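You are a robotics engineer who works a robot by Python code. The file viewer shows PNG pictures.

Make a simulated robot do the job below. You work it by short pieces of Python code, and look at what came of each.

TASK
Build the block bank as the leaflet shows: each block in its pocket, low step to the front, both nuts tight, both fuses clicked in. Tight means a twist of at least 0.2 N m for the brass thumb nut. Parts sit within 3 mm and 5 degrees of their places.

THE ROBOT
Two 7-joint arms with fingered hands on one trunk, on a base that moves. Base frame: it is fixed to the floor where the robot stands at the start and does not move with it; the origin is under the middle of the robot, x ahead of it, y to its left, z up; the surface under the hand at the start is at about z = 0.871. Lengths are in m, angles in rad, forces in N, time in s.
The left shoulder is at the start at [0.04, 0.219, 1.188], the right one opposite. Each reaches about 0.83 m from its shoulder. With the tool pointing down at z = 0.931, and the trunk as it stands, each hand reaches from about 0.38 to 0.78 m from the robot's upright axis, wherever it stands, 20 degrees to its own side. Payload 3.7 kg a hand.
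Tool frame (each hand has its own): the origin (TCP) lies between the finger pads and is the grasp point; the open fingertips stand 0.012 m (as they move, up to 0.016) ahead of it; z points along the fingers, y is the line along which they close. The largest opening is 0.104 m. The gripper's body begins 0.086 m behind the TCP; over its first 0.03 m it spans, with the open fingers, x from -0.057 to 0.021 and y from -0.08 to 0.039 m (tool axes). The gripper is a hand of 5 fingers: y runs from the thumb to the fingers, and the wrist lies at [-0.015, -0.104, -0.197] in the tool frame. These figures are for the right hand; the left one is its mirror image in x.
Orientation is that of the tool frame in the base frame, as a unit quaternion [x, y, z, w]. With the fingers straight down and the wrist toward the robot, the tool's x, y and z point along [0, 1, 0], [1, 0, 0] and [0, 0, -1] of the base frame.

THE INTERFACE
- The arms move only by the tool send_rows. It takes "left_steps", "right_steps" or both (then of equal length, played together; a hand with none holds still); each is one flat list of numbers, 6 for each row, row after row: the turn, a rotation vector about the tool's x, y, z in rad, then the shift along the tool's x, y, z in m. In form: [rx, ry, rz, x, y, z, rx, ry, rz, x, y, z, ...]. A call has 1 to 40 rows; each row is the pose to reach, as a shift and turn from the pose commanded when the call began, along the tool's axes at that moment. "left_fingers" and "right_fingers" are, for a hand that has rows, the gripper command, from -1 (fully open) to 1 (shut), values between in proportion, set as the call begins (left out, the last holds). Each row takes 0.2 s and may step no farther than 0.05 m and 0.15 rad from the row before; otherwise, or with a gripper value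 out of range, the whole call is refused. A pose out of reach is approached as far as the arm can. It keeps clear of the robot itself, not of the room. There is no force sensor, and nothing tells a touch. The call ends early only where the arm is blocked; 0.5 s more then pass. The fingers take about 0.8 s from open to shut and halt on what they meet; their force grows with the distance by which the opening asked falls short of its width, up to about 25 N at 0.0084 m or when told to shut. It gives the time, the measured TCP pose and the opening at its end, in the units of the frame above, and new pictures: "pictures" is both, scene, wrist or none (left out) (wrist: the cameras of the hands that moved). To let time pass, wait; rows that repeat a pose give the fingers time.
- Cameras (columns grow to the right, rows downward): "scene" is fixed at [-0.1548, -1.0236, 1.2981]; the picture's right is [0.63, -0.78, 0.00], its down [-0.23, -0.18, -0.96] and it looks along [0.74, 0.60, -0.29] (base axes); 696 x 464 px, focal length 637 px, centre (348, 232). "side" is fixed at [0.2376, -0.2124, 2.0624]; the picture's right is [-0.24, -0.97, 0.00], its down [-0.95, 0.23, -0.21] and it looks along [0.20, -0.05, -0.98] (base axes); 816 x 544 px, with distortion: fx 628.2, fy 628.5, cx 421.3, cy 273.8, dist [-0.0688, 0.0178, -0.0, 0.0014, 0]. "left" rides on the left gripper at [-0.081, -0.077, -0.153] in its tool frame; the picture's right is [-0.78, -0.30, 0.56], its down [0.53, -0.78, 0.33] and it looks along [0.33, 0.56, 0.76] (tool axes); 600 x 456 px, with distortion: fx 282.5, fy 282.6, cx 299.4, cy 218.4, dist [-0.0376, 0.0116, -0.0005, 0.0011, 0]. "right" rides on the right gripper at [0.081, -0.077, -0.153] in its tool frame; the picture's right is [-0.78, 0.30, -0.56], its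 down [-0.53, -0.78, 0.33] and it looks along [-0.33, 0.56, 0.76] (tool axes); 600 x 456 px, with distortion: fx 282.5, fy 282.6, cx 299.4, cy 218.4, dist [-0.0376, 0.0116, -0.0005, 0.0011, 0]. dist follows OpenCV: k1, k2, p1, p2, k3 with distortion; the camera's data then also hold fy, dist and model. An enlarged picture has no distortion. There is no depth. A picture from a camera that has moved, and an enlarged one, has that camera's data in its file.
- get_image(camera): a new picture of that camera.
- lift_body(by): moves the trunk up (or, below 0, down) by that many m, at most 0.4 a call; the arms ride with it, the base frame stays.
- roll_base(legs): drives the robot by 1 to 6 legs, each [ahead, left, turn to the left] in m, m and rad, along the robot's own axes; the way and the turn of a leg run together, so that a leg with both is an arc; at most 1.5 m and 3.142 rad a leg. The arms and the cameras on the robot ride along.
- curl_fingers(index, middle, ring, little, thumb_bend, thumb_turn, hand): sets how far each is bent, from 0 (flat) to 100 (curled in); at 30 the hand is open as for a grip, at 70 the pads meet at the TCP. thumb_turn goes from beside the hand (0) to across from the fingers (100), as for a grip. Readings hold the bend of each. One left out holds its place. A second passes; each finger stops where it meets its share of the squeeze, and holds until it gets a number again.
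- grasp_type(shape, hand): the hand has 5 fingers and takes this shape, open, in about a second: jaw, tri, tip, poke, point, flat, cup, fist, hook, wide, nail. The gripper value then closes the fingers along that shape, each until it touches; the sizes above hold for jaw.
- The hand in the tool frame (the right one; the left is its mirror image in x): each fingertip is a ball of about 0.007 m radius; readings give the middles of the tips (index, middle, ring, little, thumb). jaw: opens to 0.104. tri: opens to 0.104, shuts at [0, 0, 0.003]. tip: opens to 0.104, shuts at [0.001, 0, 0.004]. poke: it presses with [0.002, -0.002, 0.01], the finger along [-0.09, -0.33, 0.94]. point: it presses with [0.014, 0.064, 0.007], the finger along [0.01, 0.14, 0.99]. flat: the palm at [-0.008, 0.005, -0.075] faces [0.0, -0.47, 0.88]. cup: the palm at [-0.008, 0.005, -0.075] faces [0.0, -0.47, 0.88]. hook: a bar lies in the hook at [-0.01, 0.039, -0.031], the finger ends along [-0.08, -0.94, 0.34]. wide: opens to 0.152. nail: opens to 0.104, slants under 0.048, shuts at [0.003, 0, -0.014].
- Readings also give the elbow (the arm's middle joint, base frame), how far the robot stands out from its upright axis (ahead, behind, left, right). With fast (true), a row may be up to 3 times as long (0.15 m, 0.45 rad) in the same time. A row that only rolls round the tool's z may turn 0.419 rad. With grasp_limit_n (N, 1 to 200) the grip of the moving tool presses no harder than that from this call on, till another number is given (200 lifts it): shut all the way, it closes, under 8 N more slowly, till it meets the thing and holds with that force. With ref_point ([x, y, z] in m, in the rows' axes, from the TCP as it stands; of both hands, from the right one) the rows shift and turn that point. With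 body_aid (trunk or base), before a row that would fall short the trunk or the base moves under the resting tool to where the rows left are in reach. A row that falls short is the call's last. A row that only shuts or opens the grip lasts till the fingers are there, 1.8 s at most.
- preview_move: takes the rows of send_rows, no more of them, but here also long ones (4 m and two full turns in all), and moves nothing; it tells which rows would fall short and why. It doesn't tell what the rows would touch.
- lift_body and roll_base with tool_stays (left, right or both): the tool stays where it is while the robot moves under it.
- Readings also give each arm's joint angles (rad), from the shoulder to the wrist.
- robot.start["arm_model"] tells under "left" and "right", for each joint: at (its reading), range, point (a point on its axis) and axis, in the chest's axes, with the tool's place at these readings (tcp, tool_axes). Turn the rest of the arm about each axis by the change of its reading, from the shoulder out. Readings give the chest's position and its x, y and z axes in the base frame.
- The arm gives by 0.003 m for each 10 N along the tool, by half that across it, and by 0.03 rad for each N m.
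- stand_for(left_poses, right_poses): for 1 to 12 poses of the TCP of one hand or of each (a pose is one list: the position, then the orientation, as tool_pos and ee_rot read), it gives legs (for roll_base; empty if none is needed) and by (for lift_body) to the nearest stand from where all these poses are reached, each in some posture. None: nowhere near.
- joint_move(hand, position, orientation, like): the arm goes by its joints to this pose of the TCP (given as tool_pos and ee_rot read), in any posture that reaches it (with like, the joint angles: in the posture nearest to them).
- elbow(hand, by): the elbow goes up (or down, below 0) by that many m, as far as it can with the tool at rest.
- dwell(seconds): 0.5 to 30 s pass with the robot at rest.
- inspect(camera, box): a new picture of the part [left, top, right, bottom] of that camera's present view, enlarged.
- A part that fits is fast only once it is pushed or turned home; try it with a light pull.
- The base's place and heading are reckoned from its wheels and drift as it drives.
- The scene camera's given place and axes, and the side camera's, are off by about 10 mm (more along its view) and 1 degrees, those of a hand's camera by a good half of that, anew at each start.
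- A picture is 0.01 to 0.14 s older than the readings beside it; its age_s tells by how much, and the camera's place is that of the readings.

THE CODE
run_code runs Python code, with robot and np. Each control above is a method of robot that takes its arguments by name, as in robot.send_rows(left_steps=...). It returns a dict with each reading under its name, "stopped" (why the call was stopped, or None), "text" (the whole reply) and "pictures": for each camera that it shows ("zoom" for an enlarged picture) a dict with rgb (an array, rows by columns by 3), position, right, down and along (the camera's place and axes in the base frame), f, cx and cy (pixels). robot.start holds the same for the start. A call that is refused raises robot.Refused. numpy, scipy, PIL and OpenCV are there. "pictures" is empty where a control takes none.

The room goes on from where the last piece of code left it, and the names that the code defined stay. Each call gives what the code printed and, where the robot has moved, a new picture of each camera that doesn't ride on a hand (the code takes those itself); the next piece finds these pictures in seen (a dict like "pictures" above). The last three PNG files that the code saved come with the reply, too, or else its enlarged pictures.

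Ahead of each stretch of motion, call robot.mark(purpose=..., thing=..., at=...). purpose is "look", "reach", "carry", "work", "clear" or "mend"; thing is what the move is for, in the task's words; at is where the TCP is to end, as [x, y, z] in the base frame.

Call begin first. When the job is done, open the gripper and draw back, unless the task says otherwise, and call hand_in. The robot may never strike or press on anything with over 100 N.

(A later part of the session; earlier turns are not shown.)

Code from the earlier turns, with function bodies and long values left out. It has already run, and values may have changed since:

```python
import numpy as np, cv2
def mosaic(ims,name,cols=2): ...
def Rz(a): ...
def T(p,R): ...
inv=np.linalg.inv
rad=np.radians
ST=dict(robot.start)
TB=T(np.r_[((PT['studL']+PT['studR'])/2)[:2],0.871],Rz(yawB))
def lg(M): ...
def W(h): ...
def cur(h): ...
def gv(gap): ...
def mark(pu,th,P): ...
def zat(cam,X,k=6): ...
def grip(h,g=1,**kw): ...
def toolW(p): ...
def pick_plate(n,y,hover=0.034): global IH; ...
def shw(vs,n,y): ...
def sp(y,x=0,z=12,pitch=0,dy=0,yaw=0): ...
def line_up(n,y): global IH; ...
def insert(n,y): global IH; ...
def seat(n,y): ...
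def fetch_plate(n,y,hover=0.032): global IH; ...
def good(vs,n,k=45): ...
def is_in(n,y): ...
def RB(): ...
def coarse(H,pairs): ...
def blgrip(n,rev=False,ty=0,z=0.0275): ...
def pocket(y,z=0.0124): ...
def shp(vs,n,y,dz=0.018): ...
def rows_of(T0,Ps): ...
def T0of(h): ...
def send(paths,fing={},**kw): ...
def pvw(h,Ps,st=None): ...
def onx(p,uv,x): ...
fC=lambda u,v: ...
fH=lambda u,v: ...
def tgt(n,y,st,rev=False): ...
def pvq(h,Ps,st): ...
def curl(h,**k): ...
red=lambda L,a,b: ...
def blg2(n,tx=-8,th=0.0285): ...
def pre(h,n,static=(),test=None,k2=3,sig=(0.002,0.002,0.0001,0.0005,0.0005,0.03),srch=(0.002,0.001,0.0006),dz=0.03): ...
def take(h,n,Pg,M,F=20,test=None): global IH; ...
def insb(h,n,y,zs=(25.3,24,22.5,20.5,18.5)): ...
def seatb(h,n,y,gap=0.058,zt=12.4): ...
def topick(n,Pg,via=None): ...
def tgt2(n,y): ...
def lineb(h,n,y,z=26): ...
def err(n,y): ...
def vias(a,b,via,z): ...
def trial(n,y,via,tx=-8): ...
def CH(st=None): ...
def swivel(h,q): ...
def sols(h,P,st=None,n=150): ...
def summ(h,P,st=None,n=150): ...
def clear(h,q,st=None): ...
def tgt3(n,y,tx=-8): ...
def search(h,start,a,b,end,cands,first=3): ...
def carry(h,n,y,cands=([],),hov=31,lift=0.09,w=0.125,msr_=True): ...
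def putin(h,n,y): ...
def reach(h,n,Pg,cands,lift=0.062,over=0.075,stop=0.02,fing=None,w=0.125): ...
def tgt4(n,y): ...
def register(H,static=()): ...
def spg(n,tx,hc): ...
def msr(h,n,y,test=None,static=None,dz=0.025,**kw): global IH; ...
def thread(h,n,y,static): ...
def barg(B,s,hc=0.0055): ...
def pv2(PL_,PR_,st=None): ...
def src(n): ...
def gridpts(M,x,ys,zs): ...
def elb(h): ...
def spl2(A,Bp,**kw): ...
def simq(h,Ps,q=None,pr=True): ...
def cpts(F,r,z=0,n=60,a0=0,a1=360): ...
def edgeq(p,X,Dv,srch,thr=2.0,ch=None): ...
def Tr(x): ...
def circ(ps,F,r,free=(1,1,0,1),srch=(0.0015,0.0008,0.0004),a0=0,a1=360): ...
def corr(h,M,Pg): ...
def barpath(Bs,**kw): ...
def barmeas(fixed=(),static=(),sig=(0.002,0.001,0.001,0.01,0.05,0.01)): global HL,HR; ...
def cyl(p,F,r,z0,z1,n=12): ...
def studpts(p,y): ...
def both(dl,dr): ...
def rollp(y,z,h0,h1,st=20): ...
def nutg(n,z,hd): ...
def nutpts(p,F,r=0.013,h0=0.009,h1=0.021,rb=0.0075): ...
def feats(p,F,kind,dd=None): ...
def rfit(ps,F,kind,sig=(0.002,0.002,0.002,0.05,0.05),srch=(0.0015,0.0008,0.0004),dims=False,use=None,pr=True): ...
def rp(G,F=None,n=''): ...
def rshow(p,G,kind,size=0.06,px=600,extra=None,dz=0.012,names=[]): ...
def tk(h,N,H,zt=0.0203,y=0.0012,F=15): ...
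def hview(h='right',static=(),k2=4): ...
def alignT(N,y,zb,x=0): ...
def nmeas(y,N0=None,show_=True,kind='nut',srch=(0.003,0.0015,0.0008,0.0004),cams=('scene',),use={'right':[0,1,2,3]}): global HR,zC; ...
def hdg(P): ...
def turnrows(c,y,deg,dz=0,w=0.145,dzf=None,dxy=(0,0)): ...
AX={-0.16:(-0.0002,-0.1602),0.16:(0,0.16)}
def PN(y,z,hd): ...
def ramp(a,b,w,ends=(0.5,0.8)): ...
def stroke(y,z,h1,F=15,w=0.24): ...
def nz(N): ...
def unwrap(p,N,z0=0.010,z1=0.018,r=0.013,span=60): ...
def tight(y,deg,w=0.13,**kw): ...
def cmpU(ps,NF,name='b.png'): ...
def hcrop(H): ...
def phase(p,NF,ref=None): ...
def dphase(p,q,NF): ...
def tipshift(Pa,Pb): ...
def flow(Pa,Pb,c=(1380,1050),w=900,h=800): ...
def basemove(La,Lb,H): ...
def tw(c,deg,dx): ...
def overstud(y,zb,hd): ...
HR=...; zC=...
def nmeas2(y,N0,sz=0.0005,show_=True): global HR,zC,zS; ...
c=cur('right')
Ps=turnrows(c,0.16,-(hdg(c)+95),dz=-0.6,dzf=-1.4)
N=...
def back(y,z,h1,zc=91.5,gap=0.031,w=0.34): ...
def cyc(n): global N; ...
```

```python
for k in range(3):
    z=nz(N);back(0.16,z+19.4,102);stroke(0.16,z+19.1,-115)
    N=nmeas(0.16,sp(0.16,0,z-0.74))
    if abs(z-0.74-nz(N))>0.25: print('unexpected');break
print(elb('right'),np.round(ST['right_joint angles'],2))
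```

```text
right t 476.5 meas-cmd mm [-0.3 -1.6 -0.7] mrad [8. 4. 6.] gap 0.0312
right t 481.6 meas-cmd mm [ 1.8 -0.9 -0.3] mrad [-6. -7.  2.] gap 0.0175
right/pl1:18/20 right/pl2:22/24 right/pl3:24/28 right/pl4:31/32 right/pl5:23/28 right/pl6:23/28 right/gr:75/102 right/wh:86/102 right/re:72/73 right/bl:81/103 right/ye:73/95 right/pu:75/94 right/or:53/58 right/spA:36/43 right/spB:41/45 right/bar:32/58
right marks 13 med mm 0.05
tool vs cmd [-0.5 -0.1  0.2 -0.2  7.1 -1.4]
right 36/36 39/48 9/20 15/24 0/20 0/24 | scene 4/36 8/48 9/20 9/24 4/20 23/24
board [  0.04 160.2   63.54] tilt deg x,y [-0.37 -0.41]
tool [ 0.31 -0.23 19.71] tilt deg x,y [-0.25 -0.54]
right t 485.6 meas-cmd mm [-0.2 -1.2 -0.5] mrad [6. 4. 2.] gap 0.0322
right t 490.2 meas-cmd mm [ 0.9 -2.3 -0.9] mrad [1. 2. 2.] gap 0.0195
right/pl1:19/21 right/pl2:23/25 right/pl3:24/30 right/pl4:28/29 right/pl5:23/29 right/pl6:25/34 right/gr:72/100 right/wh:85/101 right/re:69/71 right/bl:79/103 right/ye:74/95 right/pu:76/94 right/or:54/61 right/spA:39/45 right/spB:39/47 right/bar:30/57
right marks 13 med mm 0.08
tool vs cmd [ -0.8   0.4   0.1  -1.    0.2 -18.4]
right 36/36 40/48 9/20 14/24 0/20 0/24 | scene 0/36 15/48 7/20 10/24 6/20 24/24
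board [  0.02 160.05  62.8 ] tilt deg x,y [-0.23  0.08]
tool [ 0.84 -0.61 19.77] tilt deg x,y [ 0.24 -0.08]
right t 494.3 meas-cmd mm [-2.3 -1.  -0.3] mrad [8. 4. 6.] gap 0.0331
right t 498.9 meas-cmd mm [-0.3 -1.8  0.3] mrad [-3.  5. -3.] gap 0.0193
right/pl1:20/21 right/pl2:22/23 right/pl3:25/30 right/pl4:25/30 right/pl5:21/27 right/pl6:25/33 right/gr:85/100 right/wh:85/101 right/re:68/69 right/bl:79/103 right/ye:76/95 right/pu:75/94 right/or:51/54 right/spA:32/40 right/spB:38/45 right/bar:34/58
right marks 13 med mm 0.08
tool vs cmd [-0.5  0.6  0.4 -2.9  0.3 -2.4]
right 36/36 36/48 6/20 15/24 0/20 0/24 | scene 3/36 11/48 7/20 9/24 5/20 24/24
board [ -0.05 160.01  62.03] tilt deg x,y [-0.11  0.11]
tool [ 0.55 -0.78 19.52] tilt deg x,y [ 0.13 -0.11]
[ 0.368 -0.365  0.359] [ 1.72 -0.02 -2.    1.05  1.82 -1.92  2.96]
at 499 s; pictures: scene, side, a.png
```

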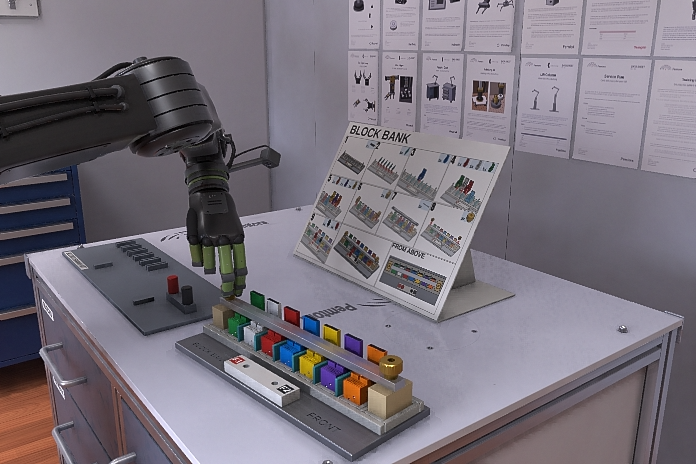

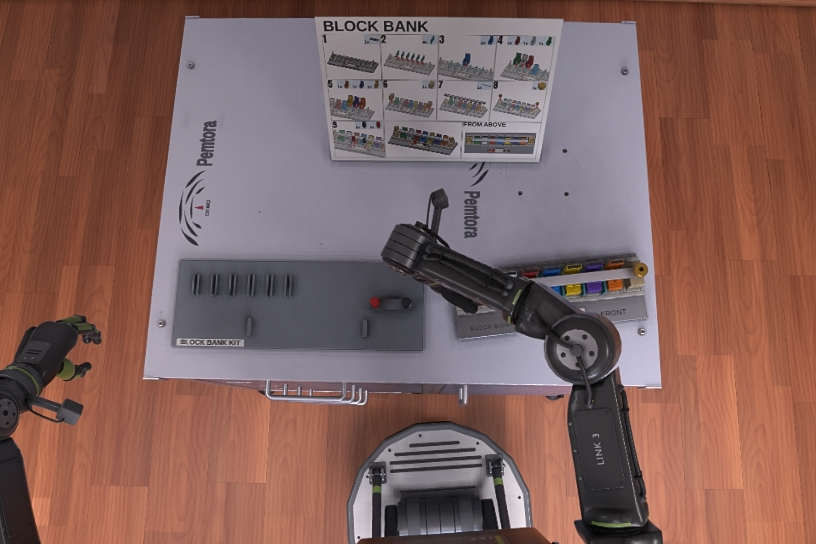

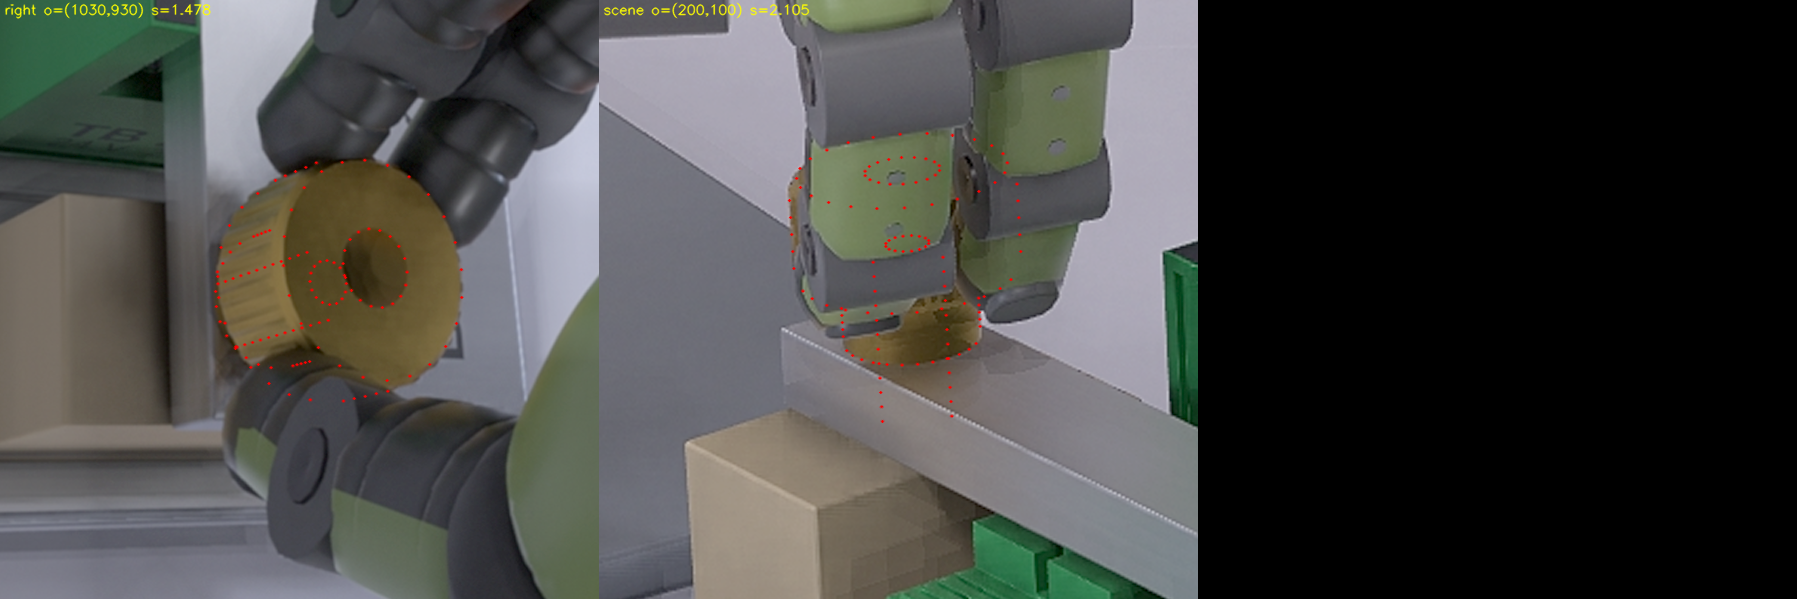

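```python
NL=TB@Tr([-0.0001,0.1599,0.0619])
def slipH(a,b): 
    A,_=phase(a,NL);B,_=phase(b,NL);s=dphase(a,b,NL);return 'cam turned',B[0]-A[0],'rib lag mod15',s
back(0.16,61.9+17.2,100)
grip('right',1,grasp_limit_n=22)
N=nmeas2(0.16,NL.copy(),0.0001,False);G0=HR
c=cur('right');Ps=[PN(0.16,79.1,h) for h in ramp(100,25,0.16)]
mark('work','brass thumb nut',Ps[-1]);send({'right':Ps})
N=nmeas2(0.16,NL.copy(),0.0001,False);G1=HR;print(slipH(G0,G1),tipshift(G0,G1),ST['right_fingertips'])
cmpU([G0,G1],NL);mosaic([hcrop(H) for H in(G0,G1)],'c.png',3)
```

```text
right t 503.1 meas-cmd mm [-0.4 -1.8 -0.3] mrad [8. 8. 4.] gap 0.0318
right t 504.2 meas-cmd mm [-0.3 -2.3 -0.6] mrad [4. 6. 4.] gap 0.0199
right/pl5:32/35 right/pl6:20/38 right/gr:137/153 right/wh:102/137 right/re:18/18 right/spB:45/61 right/bar:23/36
right marks 27 med mm 0.04
tool vs cmd [ 0.3  0.5 -0.1 -2.6  6.9 -2.6]
right 36/36 44/48 16/20 15/24 0/20 0/24
board [ -0.07 160.26  61.89] tilt deg x,y [ 0.48 -0.07]
tool [-0.53 -0.17 17.27] tilt deg x,y [0.07 0.  ]
right t 506.7 meas-cmd mm [-0.5 -0.4 -1.1] mrad [10. -3.  5.] gap 0.0174
right/pl4:23/27 right/pl5:30/41 right/pl6:31/43 right/gr:88/98 right/wh:87/111 right/re:79/91 right/bl:83/108 right/ye:39/40 right/spB:43/67 right/bar:48/63
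right marks 49 med mm 0.04
tool vs cmd [ 0.2 -0.3 -0.  -5.7  8.7 -6.1]
right 36/36 41/48 8/20 13/24 0/20 0/24
board [  0.09 160.04  61.9 ] tilt deg x,y [ 0.04 -0.02]
tool [-0.34  0.4  17.23] tilt deg x,y [-0.46 -0.36]
('cam turned', np.float64(285.0), 'rib lag mod15', np.float64(4.0)) [[0.08, 0.06, 0.63], [0.03, -0.07, 0.65], [-0.47, 1.99, 0.61]] [[0.0085, 0.0143, 0.0039], [-0.0095, 0.0162, 0.0033], [-0.0254, -0.0037, -0.0664], [-0.0375, -0.006, -0.0705], [-0.0007, -0.0171, 0.0036]]
at 507 s; pictures: scene, side, b.png, c.png
```

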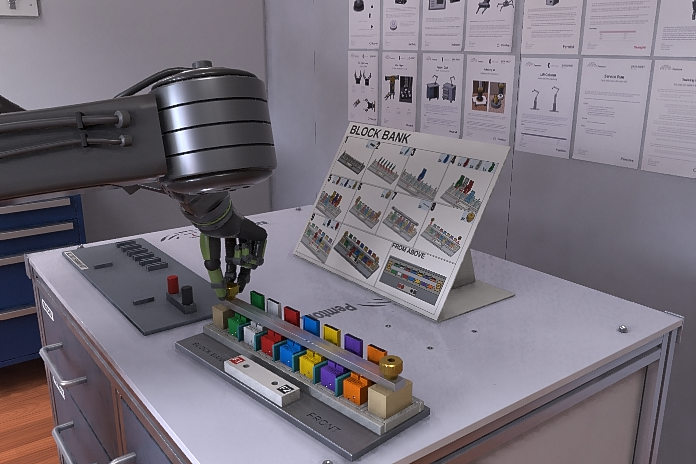

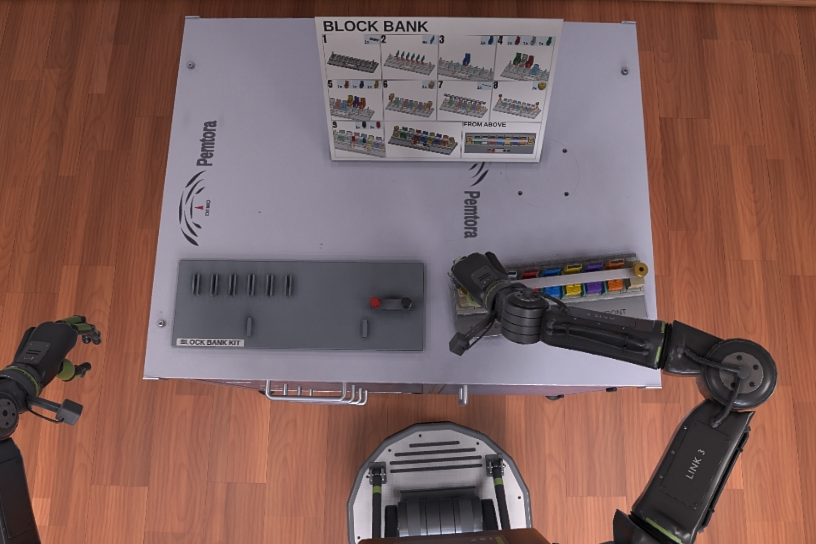

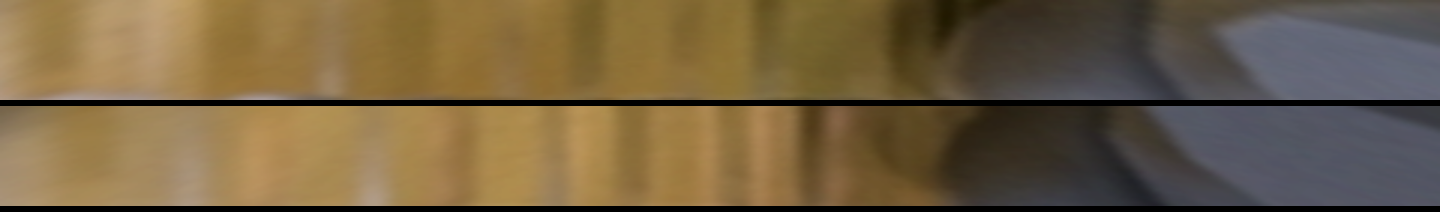

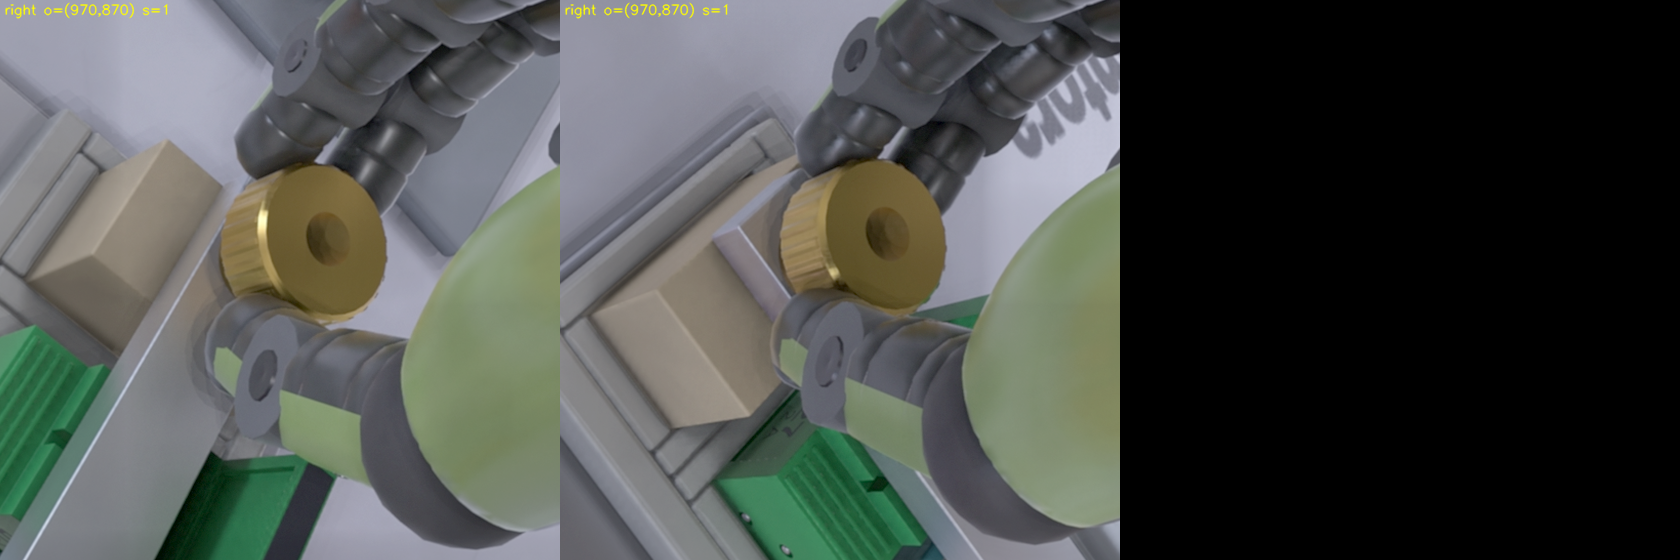

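```python
Gs=[G1];Cs=[zC]
for k in range(4):
    tight(0.16,13,w=0.115)
    N=nmeas2(0.16,NL.copy(),0.0001,False);Gs.append(HR);Cs.append(zC)
    A,_=phase(Gs[-2],NL);B,_=phase(Gs[-1],NL);s=dphase(Gs[-2],Gs[-1],NL);rot=((B[0]-A[0]+s)+14.2)%15-14.2
    print('>>> heading',round(hdg(cur('right'))),'nut turned',rot,'scene mod15',dphase(Cs[-2],Cs[-1],NL),tipshift(G1,HR))
    if rot>-10.5: break
cmpU(Gs+Cs,NL);mosaic([hcrop(H) for H in(G1,Gs[-2],Gs[-1])],'c.png',3)
```

```text
right t 507.7 meas-cmd mm [-0.3 -0.  -0.9] mrad [ 6. -8.  6.] gap 0.0166
right/pl2:10/10 right/pl3:27/32 right/pl4:30/39 right/pl5:31/42 right/pl6:26/38 right/gr:77/84 right/wh:68/77 right/re:81/98 right/bl:102/149 right/ye:87/115 right/pu:41/67 right/or:21/38 right/spA:0/1 right/spB:46/73 right/bar:54/81
right marks 49 med mm 0.08
tool vs cmd [ 0.5 -0.3 -0.2 -1.6  7.  -8.2]
right 36/36 45/48 1/20 13/24 0/20 0/24
board [ -0.08 160.04  61.88] tilt deg x,y [ 0.36 -0.1 ]
tool [-0.45  0.29 17.38] tilt deg x,y [-0.23 -0.42]
>>> heading 12 nut turned -9.5 scene mod15 -7.5 [[-0.32, -0.27, 0.79], [-0.0, -0.0, 0.89], [-0.79, -0.07, 0.92]]
at 508 s; pictures: scene, side, b.png, c.png
```

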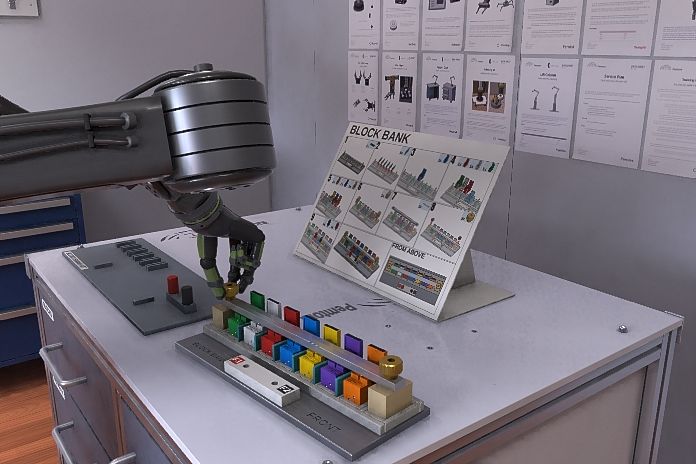

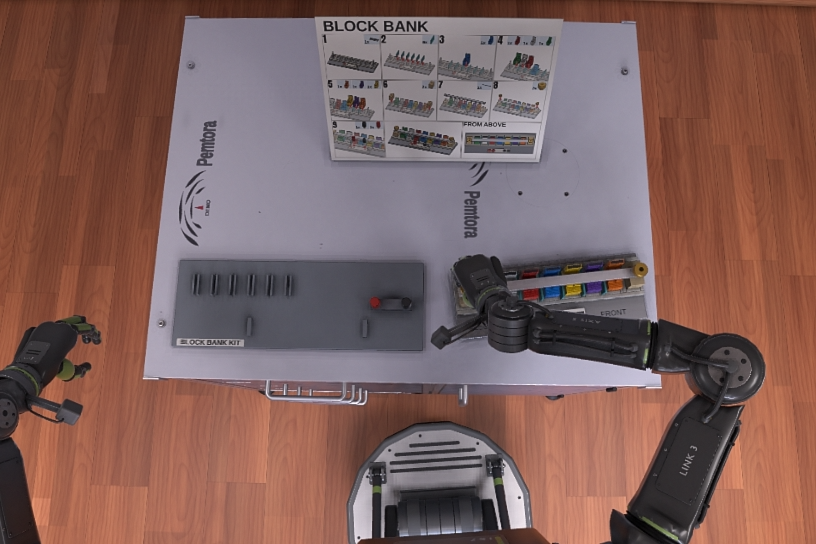

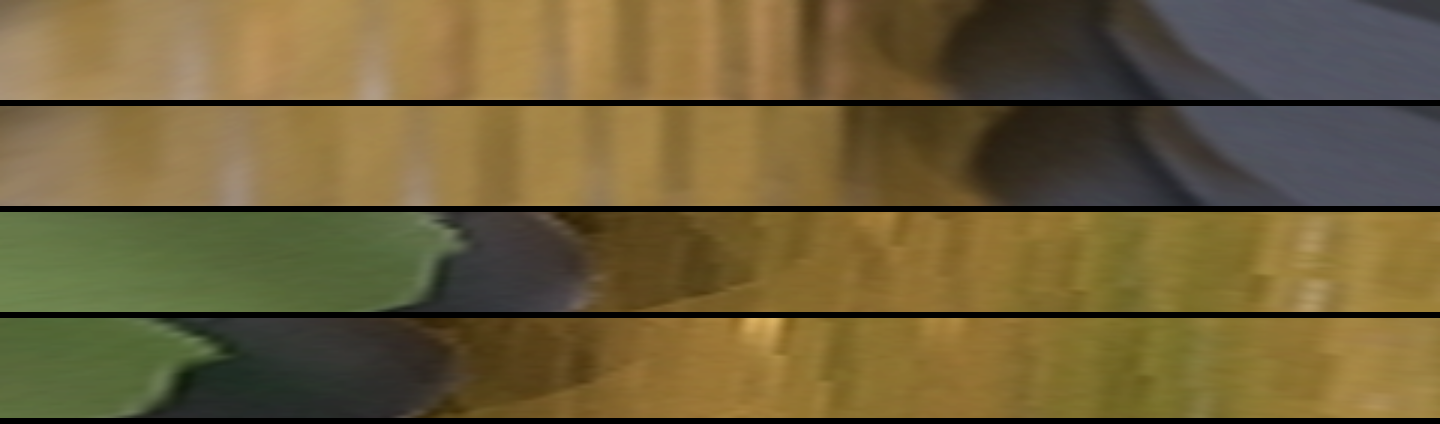

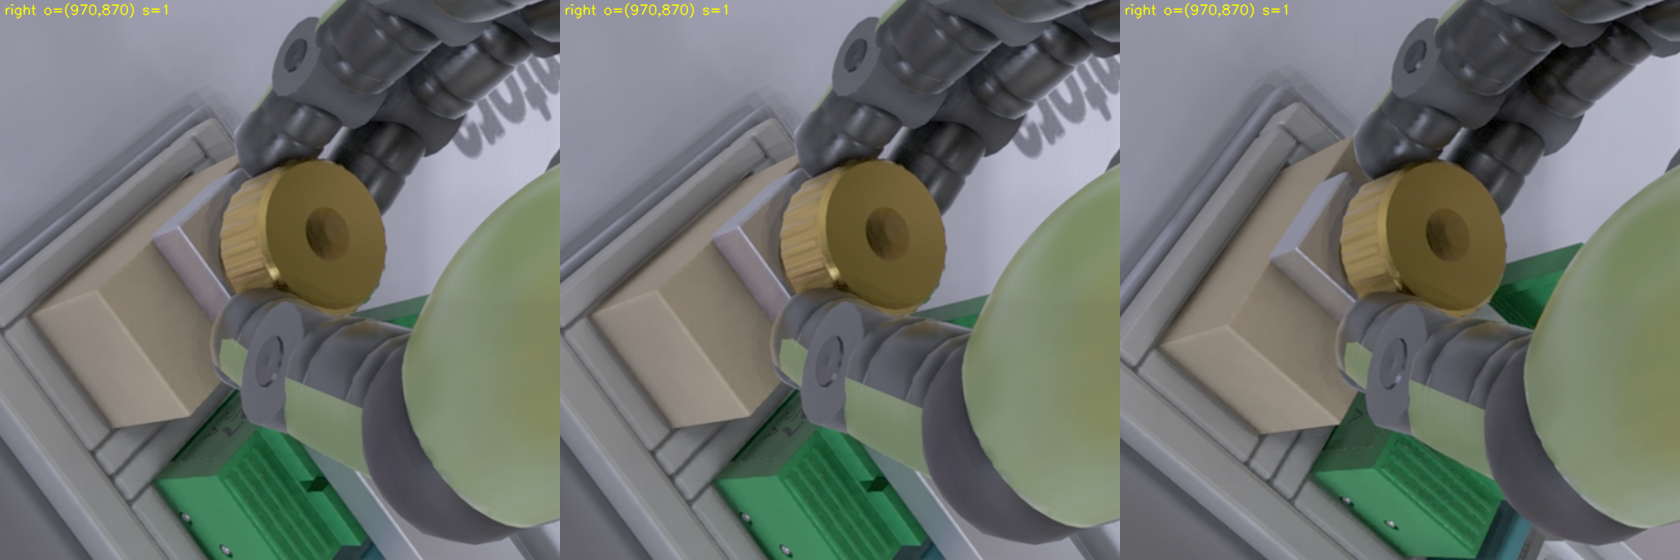

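```python
def tstep(deg,dx):
    global N
    c=cur('right');F=sp(0.1599,-0.1,0);Ps=[F@T([0,0,0],Rz(-rad(deg*t)))@inv(F)@c@Tr([dx*t/1000,0,0]) for t in(0.5,1)]
    mark('work','brass thumb nut',Ps[-1]);send({'right':Ps})
    N=nmeas2(0.16,NL.copy(),0.0001,False);Gs.append(HR);Cs.append(zC)
    A,_=phase(Gs[-2],NL);B,_=phase(Gs[-1],NL);s=dphase(Gs[-2],Gs[-1],NL);rot=((B[0]-A[0]+s)+13)%15-13
    print('>>> heading',round(hdg(cur('right'))),'nut turned',rot,'scene mod15',dphase(Cs[-2],Cs[-1],NL),tipshift(G1,HR),ST['right_fingertips'][4])
    cmpU(Gs[-3:]+Cs[-3:],NL);mosaic([hcrop(H) for H in(G1,Gs[-2],Gs[-1])],'c.png',3);return rot
tstep(11,-2.5)
```

```text
right t 508.5 meas-cmd mm [ 0.   2.  -1.1] mrad [ 9. -8. 14.] gap 0.0176
right/pl1:24/30 right/pl2:30/41 right/pl3:24/28 right/pl4:29/33 right/pl5:27/40 right/pl6:16/29 right/gr:65/75 right/wh:43/54 right/re:52/78 right/bl:73/107 right/ye:60/71 right/pu:46/62 right/or:25/34 right/spA:13/30 right/spB:52/76 right/bar:35/60
right marks 47 med mm 0.09
tool vs cmd [  2.3  -0.5   0.2  -5.7  10.1 -14.7]
right 34/36 47/48 6/20 14/24 0/20 0/24
board [ -0.09 160.13  61.88] tilt deg x,y [ 0.13 -0.28]
tool [ 0.29  0.39 17.03] tilt deg x,y [-0.29 -0.45]
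>>> heading 1 nut turned -9.0 scene mod15 -7.5 [[0.19, -0.07, 0.7], [-0.17, 0.0, 0.66], [-0.62, 0.13, 0.84]] [-0.0011, -0.0161, 0.002]
at 508 s; pictures: scene, side, b.png, c.png
```

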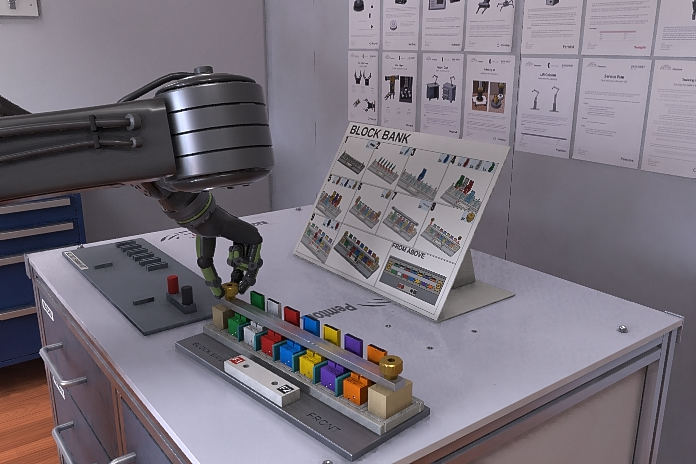

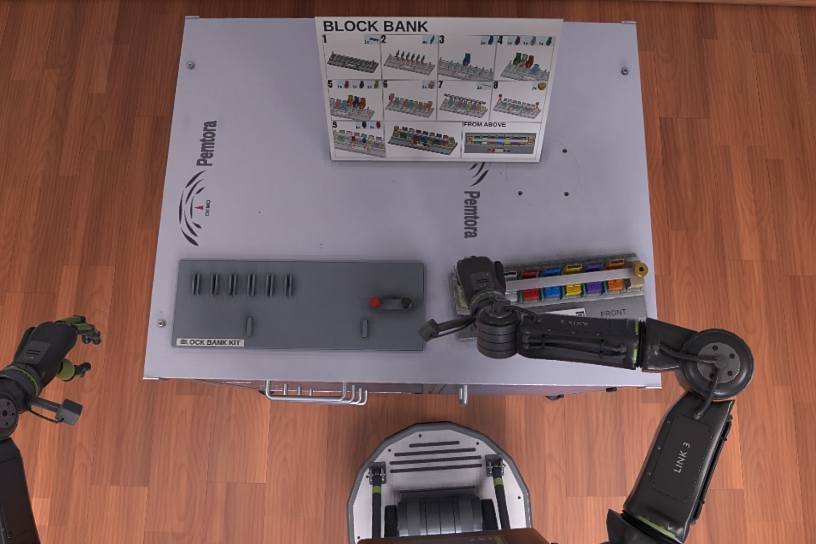

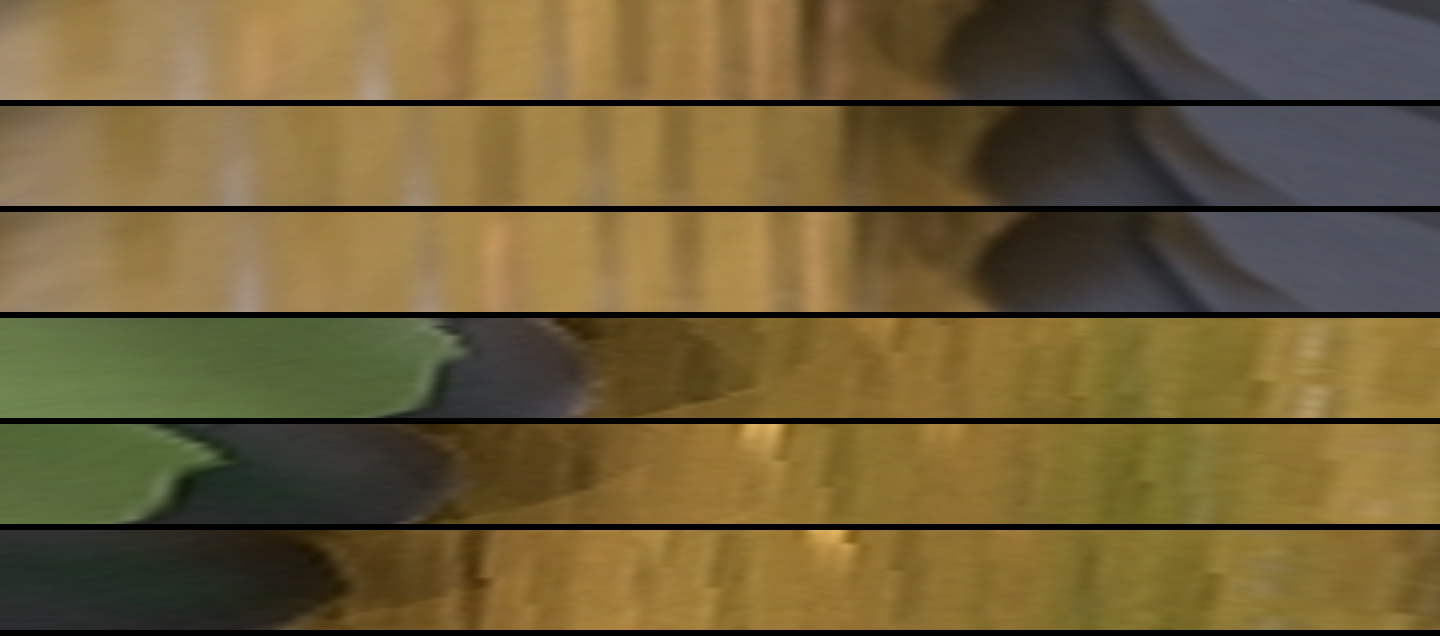

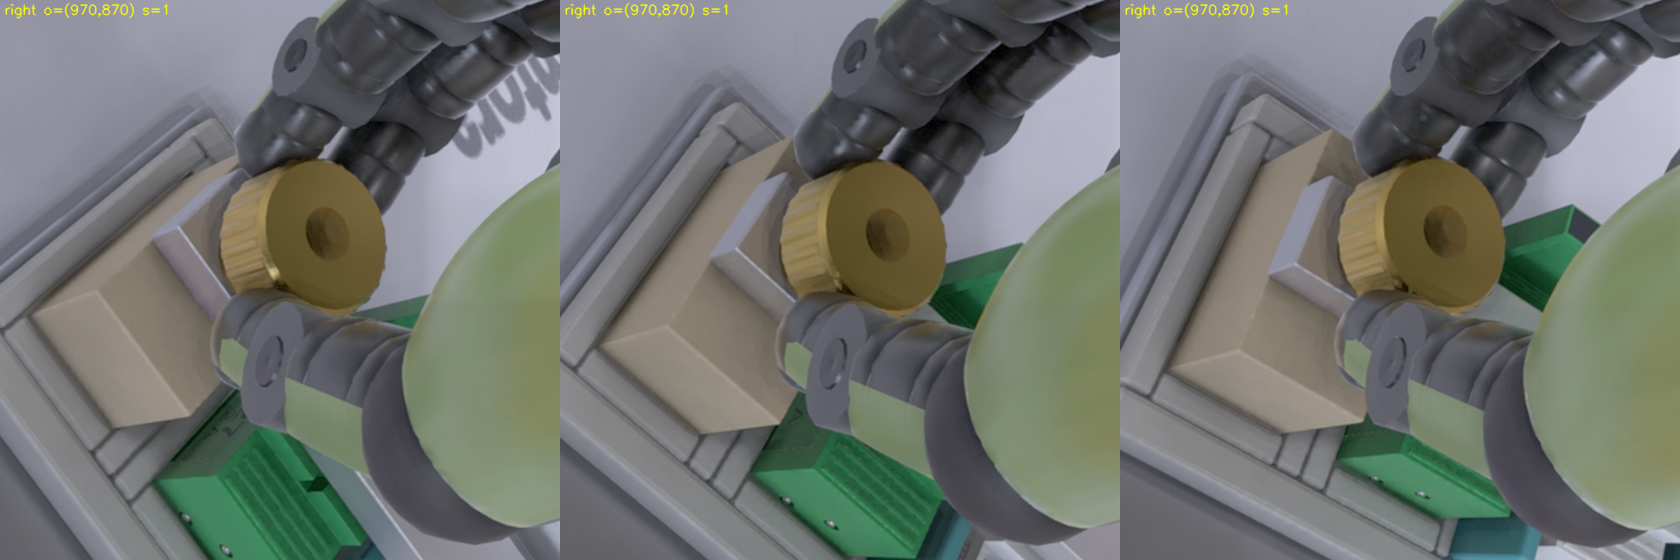

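```python
r=tstep(12,-1.0)
```

```text
right t 509.3 meas-cmd mm [ 1.   2.6 -1. ] mrad [13. -8. 16.] gap 0.0172
right/pl2:1/9 right/pl3:17/30 right/pl4:26/41 right/pl5:13/25 right/pl6:1/5 right/gr:33/55 right/wh:1/2 right/re:32/33 right/bl:56/71 right/ye:17/18 right/spB:46/75 right/bar:19/41
right marks 44 med mm 0.05
tool vs cmd [  2.9  -0.6   0.1  -2.9  14.1 -16.6]
right 27/36 45/48 11/20 15/24 0/20 0/24
board [ -0.03 160.29  61.87] tilt deg x,y [-0.08 -0.49]
tool [ 0.71  0.52 17.19] tilt deg x,y [-0.31 -0.18]
>>> heading -11 nut turned -8.0 scene mod15 -7.5 [[0.46, -0.09, 0.58], [0.56, -0.23, 0.63], [-1.12, 0.2, 0.73]] [-0.0011, -0.0161, 0.002]
at 509 s; pictures: scene, side, b.png, c.png
```

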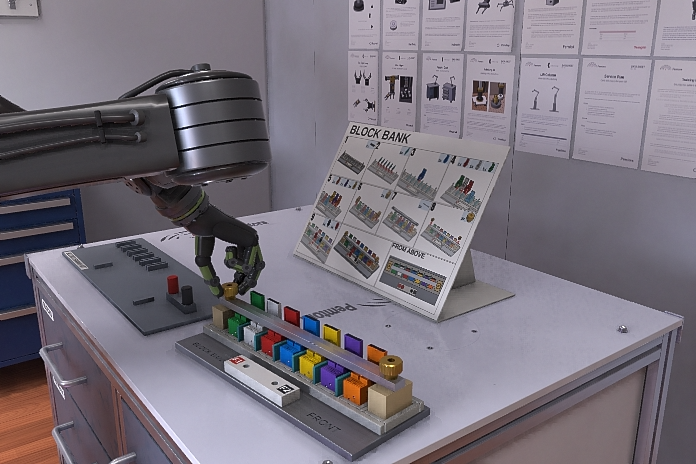

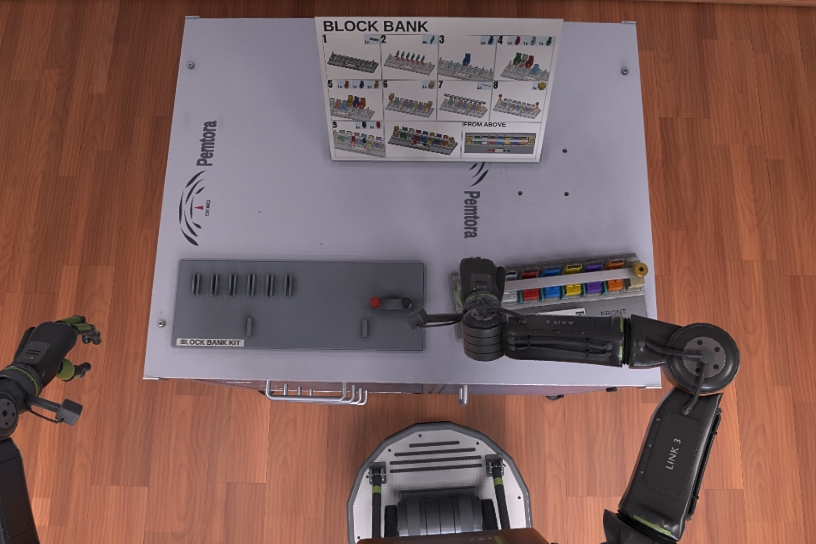

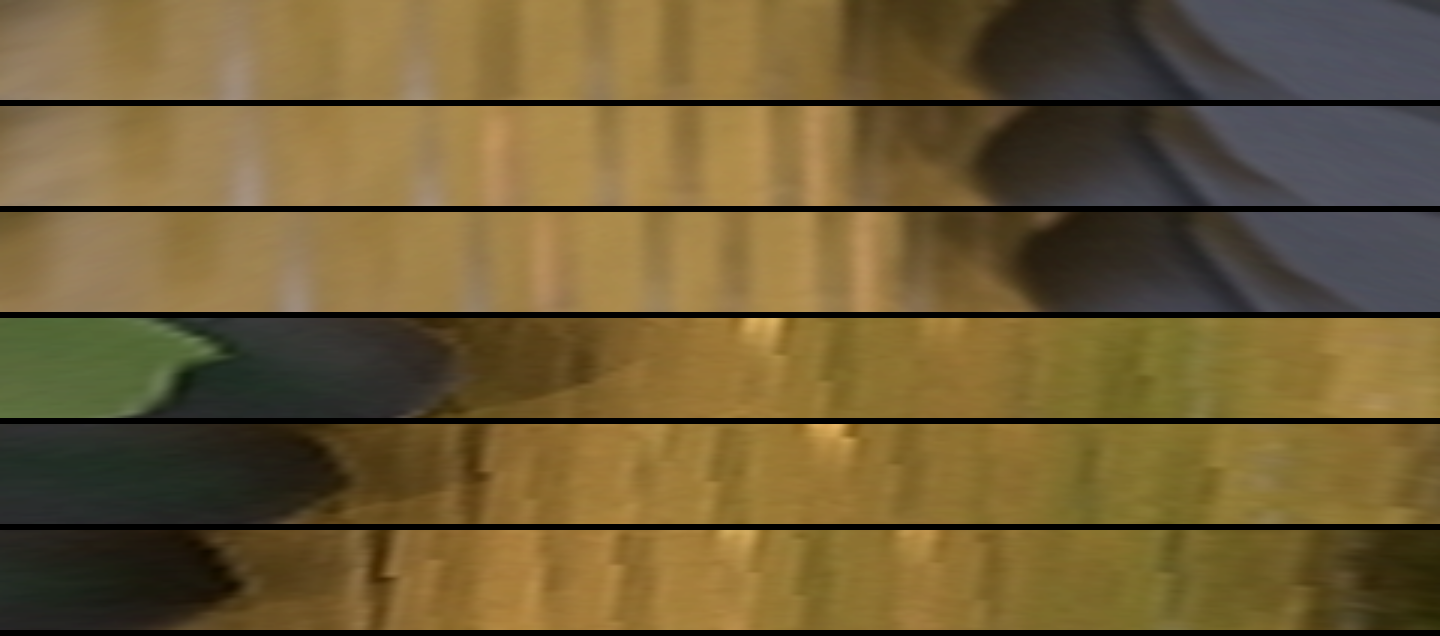

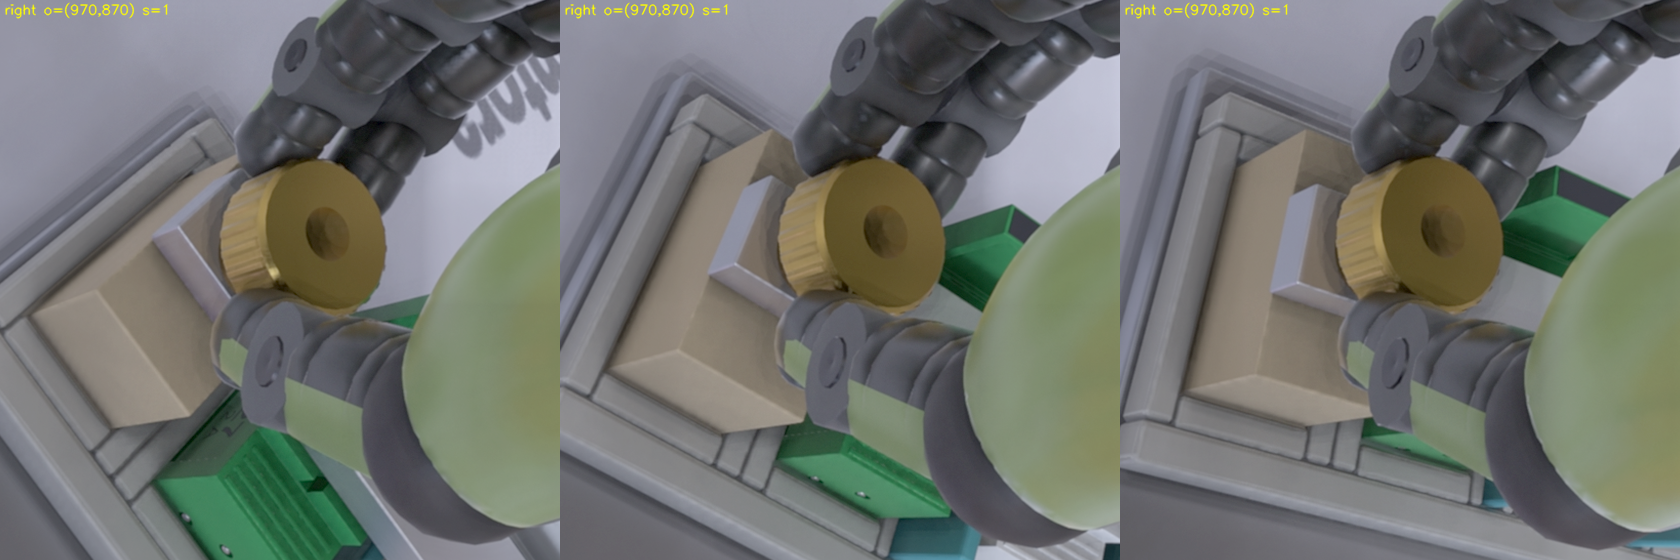

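```python
r=tstep(12,-0.6)
```

```text
right t 510.2 meas-cmd mm [-0.2 -1.  -0.8] mrad [ 6. -3.  8.] gap 0.0175
right/pl3:0/13 right/pl6:2/2 right/gr:35/65 right/wh:9/14 right/bl:3/12 right/spB:48/73 right/bar:14/40
right marks 33 med mm 0.08
tool vs cmd [  0.3   0.    0.3  -0.1   6.2 -10.6]
right 18/36 46/48 12/20 20/24 0/20 0/24
board [  0.27 160.35  61.87] tilt deg x,y [-0.69 -0.7 ]
tool [ 4.22  0.2  16.97] tilt deg x,y [0.56 0.36]
>>> heading -23 nut turned -4.5 scene mod15 -2.75 [[1.77, 0.95, 0.39], [-0.92, -1.94, 0.56], [-0.61, 0.04, 0.72]] [0.001, -0.0168, 0.0023]
at 510 s; pictures: scene, side, b.png, c.png
```

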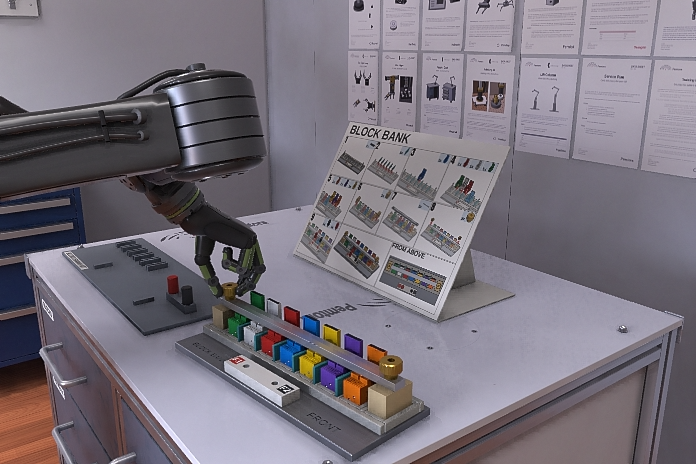

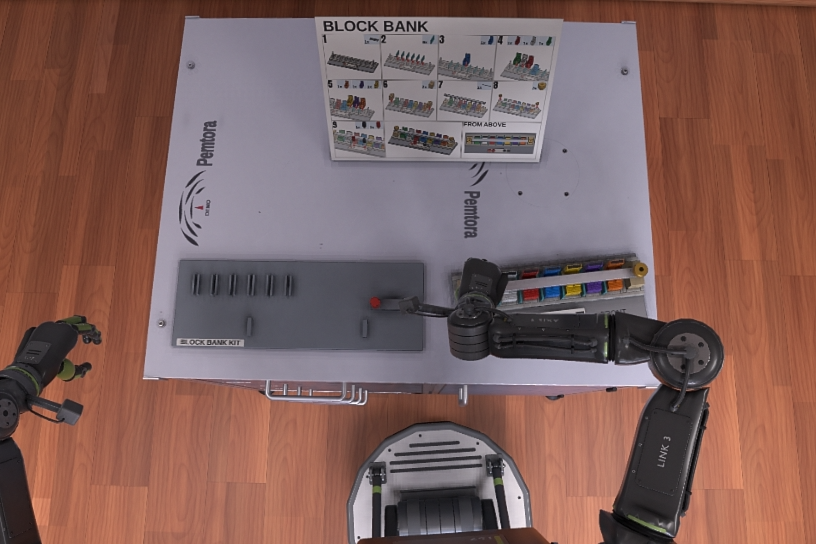

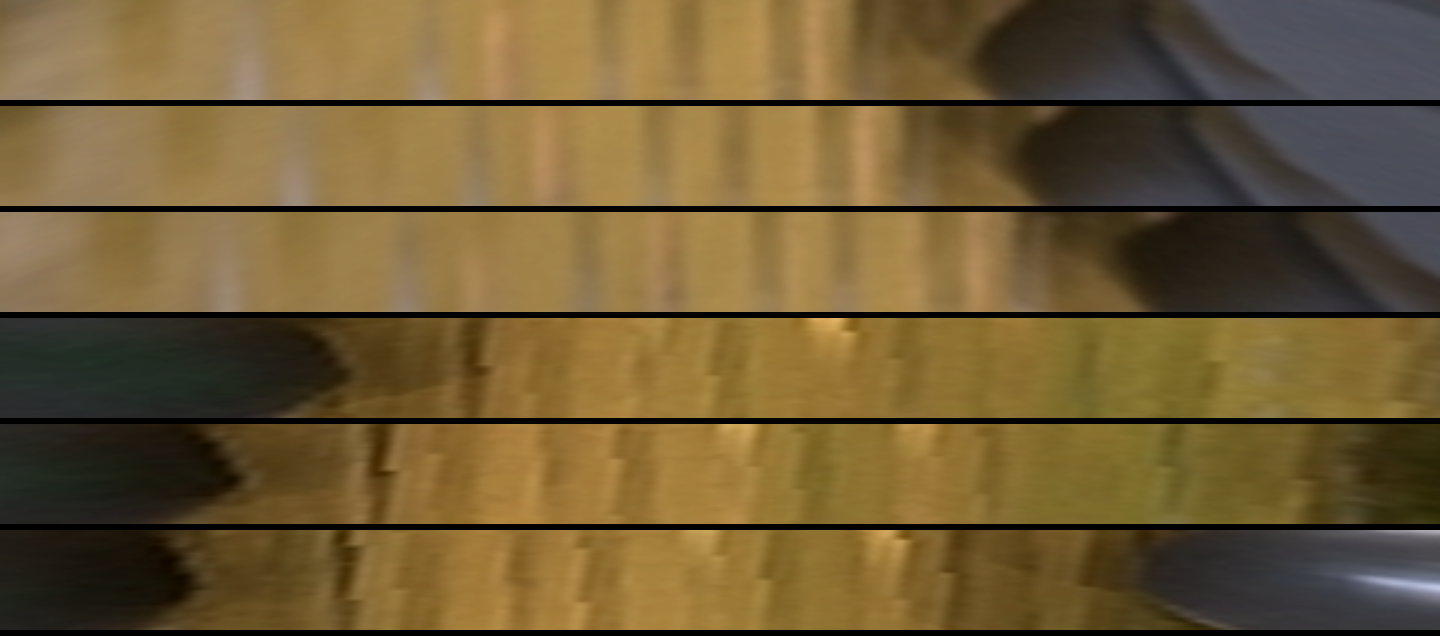

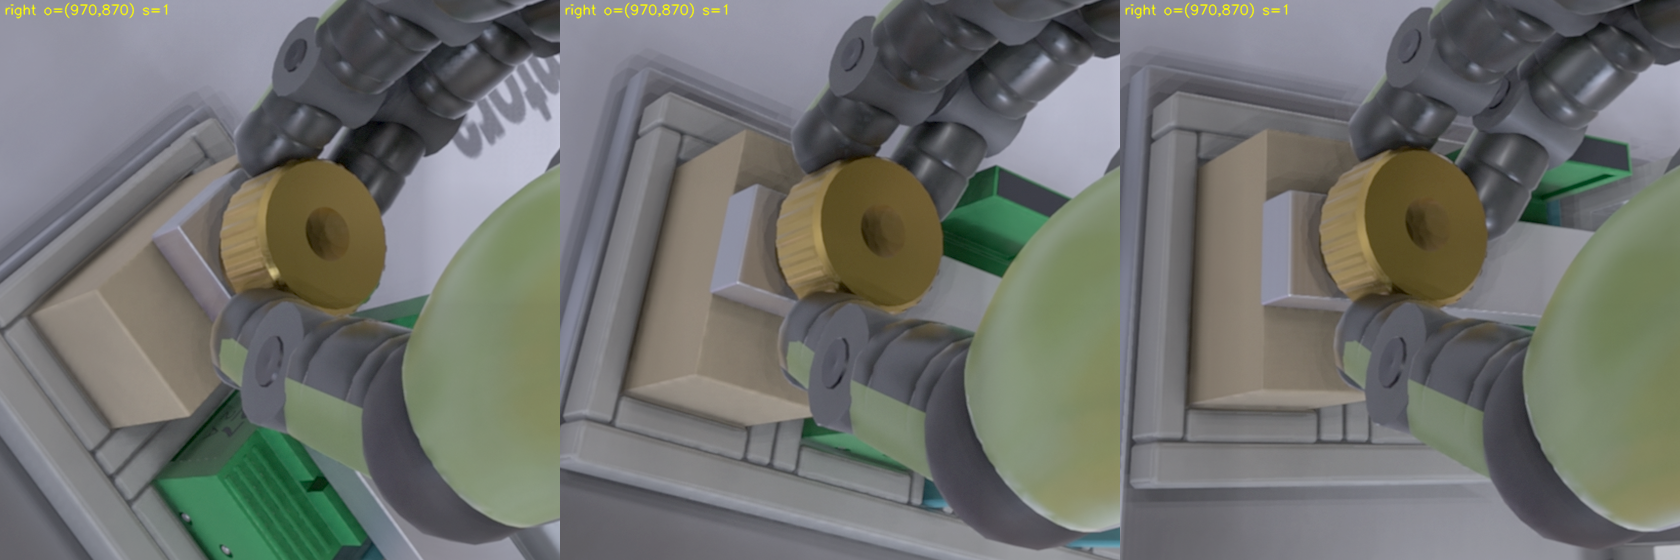

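```python
def PNo(y,z,hd,ox): return PN(y,z,hd)@Tr([ox/1000,0,0])
c=cur('right');Ps=[PNo(0.16,79.6,-16,-1.5),PNo(0.16,79.6,-8,0),PNo(0.16,79.4,0,0.6),PNo(0.16,79.1,8,0.8),PNo(0.16,78.8,16,0.8),PNo(0.16,78.6,22,0.8)]
print(np.round(lg(inv(c)@Ps[0]),4))
mark('reach','brass thumb nut',Ps[-1]);send({'right':[c]+Ps},{'right':gv(0.027)})
Cpre=zat('scene',NL[:3,3]+[0,0,0.008]);print('nut moved on release',dphase(Cs[-1],Cpre,NL))
grip('right',1,grasp_limit_n=24)
N=nmeas2(0.16,NL.copy(),0.0001,False);G1=HR;Gs=[HR];Cs=[zC]
r=tstep(12,0)
```

```text
[ 0.0026  0.0002 -0.0005  0.      0.     -0.1222]
right t 513.2 meas-cmd mm [-1.8 -0.7 -0.4] mrad [-0.  3.  5.] gap 0.0282
nut moved on release 0.5
right t 514.1 meas-cmd mm [-0.9 -0.8  0. ] mrad [0. 0. 5.] gap 0.017
right/pl3:1/2 right/pl4:30/36 right/pl5:31/42 right/pl6:31/43 right/gr:65/99 right/wh:89/109 right/re:79/92 right/bl:99/131 right/ye:61/72 right/pu:0/5 right/spB:39/69 right/bar:48/68
right marks 49 med mm 0.05
tool vs cmd [-1.2 -1.1 -0.2  1.5  0.9 -5.5]
right 33/36 44/48 9/20 15/24 0/20 0/24
board [  0.01 160.15  61.89] tilt deg x,y [ 0.08 -0.2 ]
tool [ 0.54  1.34 16.95] tilt deg x,y [0.17 0.09]
right t 515.0 meas-cmd mm [-1.6  0.3 -0.1] mrad [3. 0. 9.] gap 0.0144
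right/pl1:3/3 right/pl2:28/39 right/pl3:25/29 right/pl4:29/36 right/pl5:31/42 right/pl6:26/38 right/gr:55/79 right/wh:62/69 right/re:74/96 right/bl:96/134 right/ye:75/97 right/pu:45/67 right/or:9/30 right/spA:6/9 right/spB:53/72 right/bar:60/86
right marks 45 med mm 0.07
tool vs cmd [ 0.1 -1.2  0.   0.8  3.  -8.8]
right 35/36 41/48 3/20 20/24 0/20 0/24
board [ -0.01 160.15  61.87] tilt deg x,y [ 0.05 -0.38]
tool [-0.78  1.35 16.7 ] tilt deg x,y [0.21 0.07]
>>> heading 10 nut turned 0.0 scene mod15 -0.75 [[0.19, -1.42, 0.77], [-0.45, 0.42, 0.87], [-3.46, 1.07, 0.65]] [-0.0042, -0.0157, 0.0029]
at 515 s; pictures: scene, side, b.png, c.png
```

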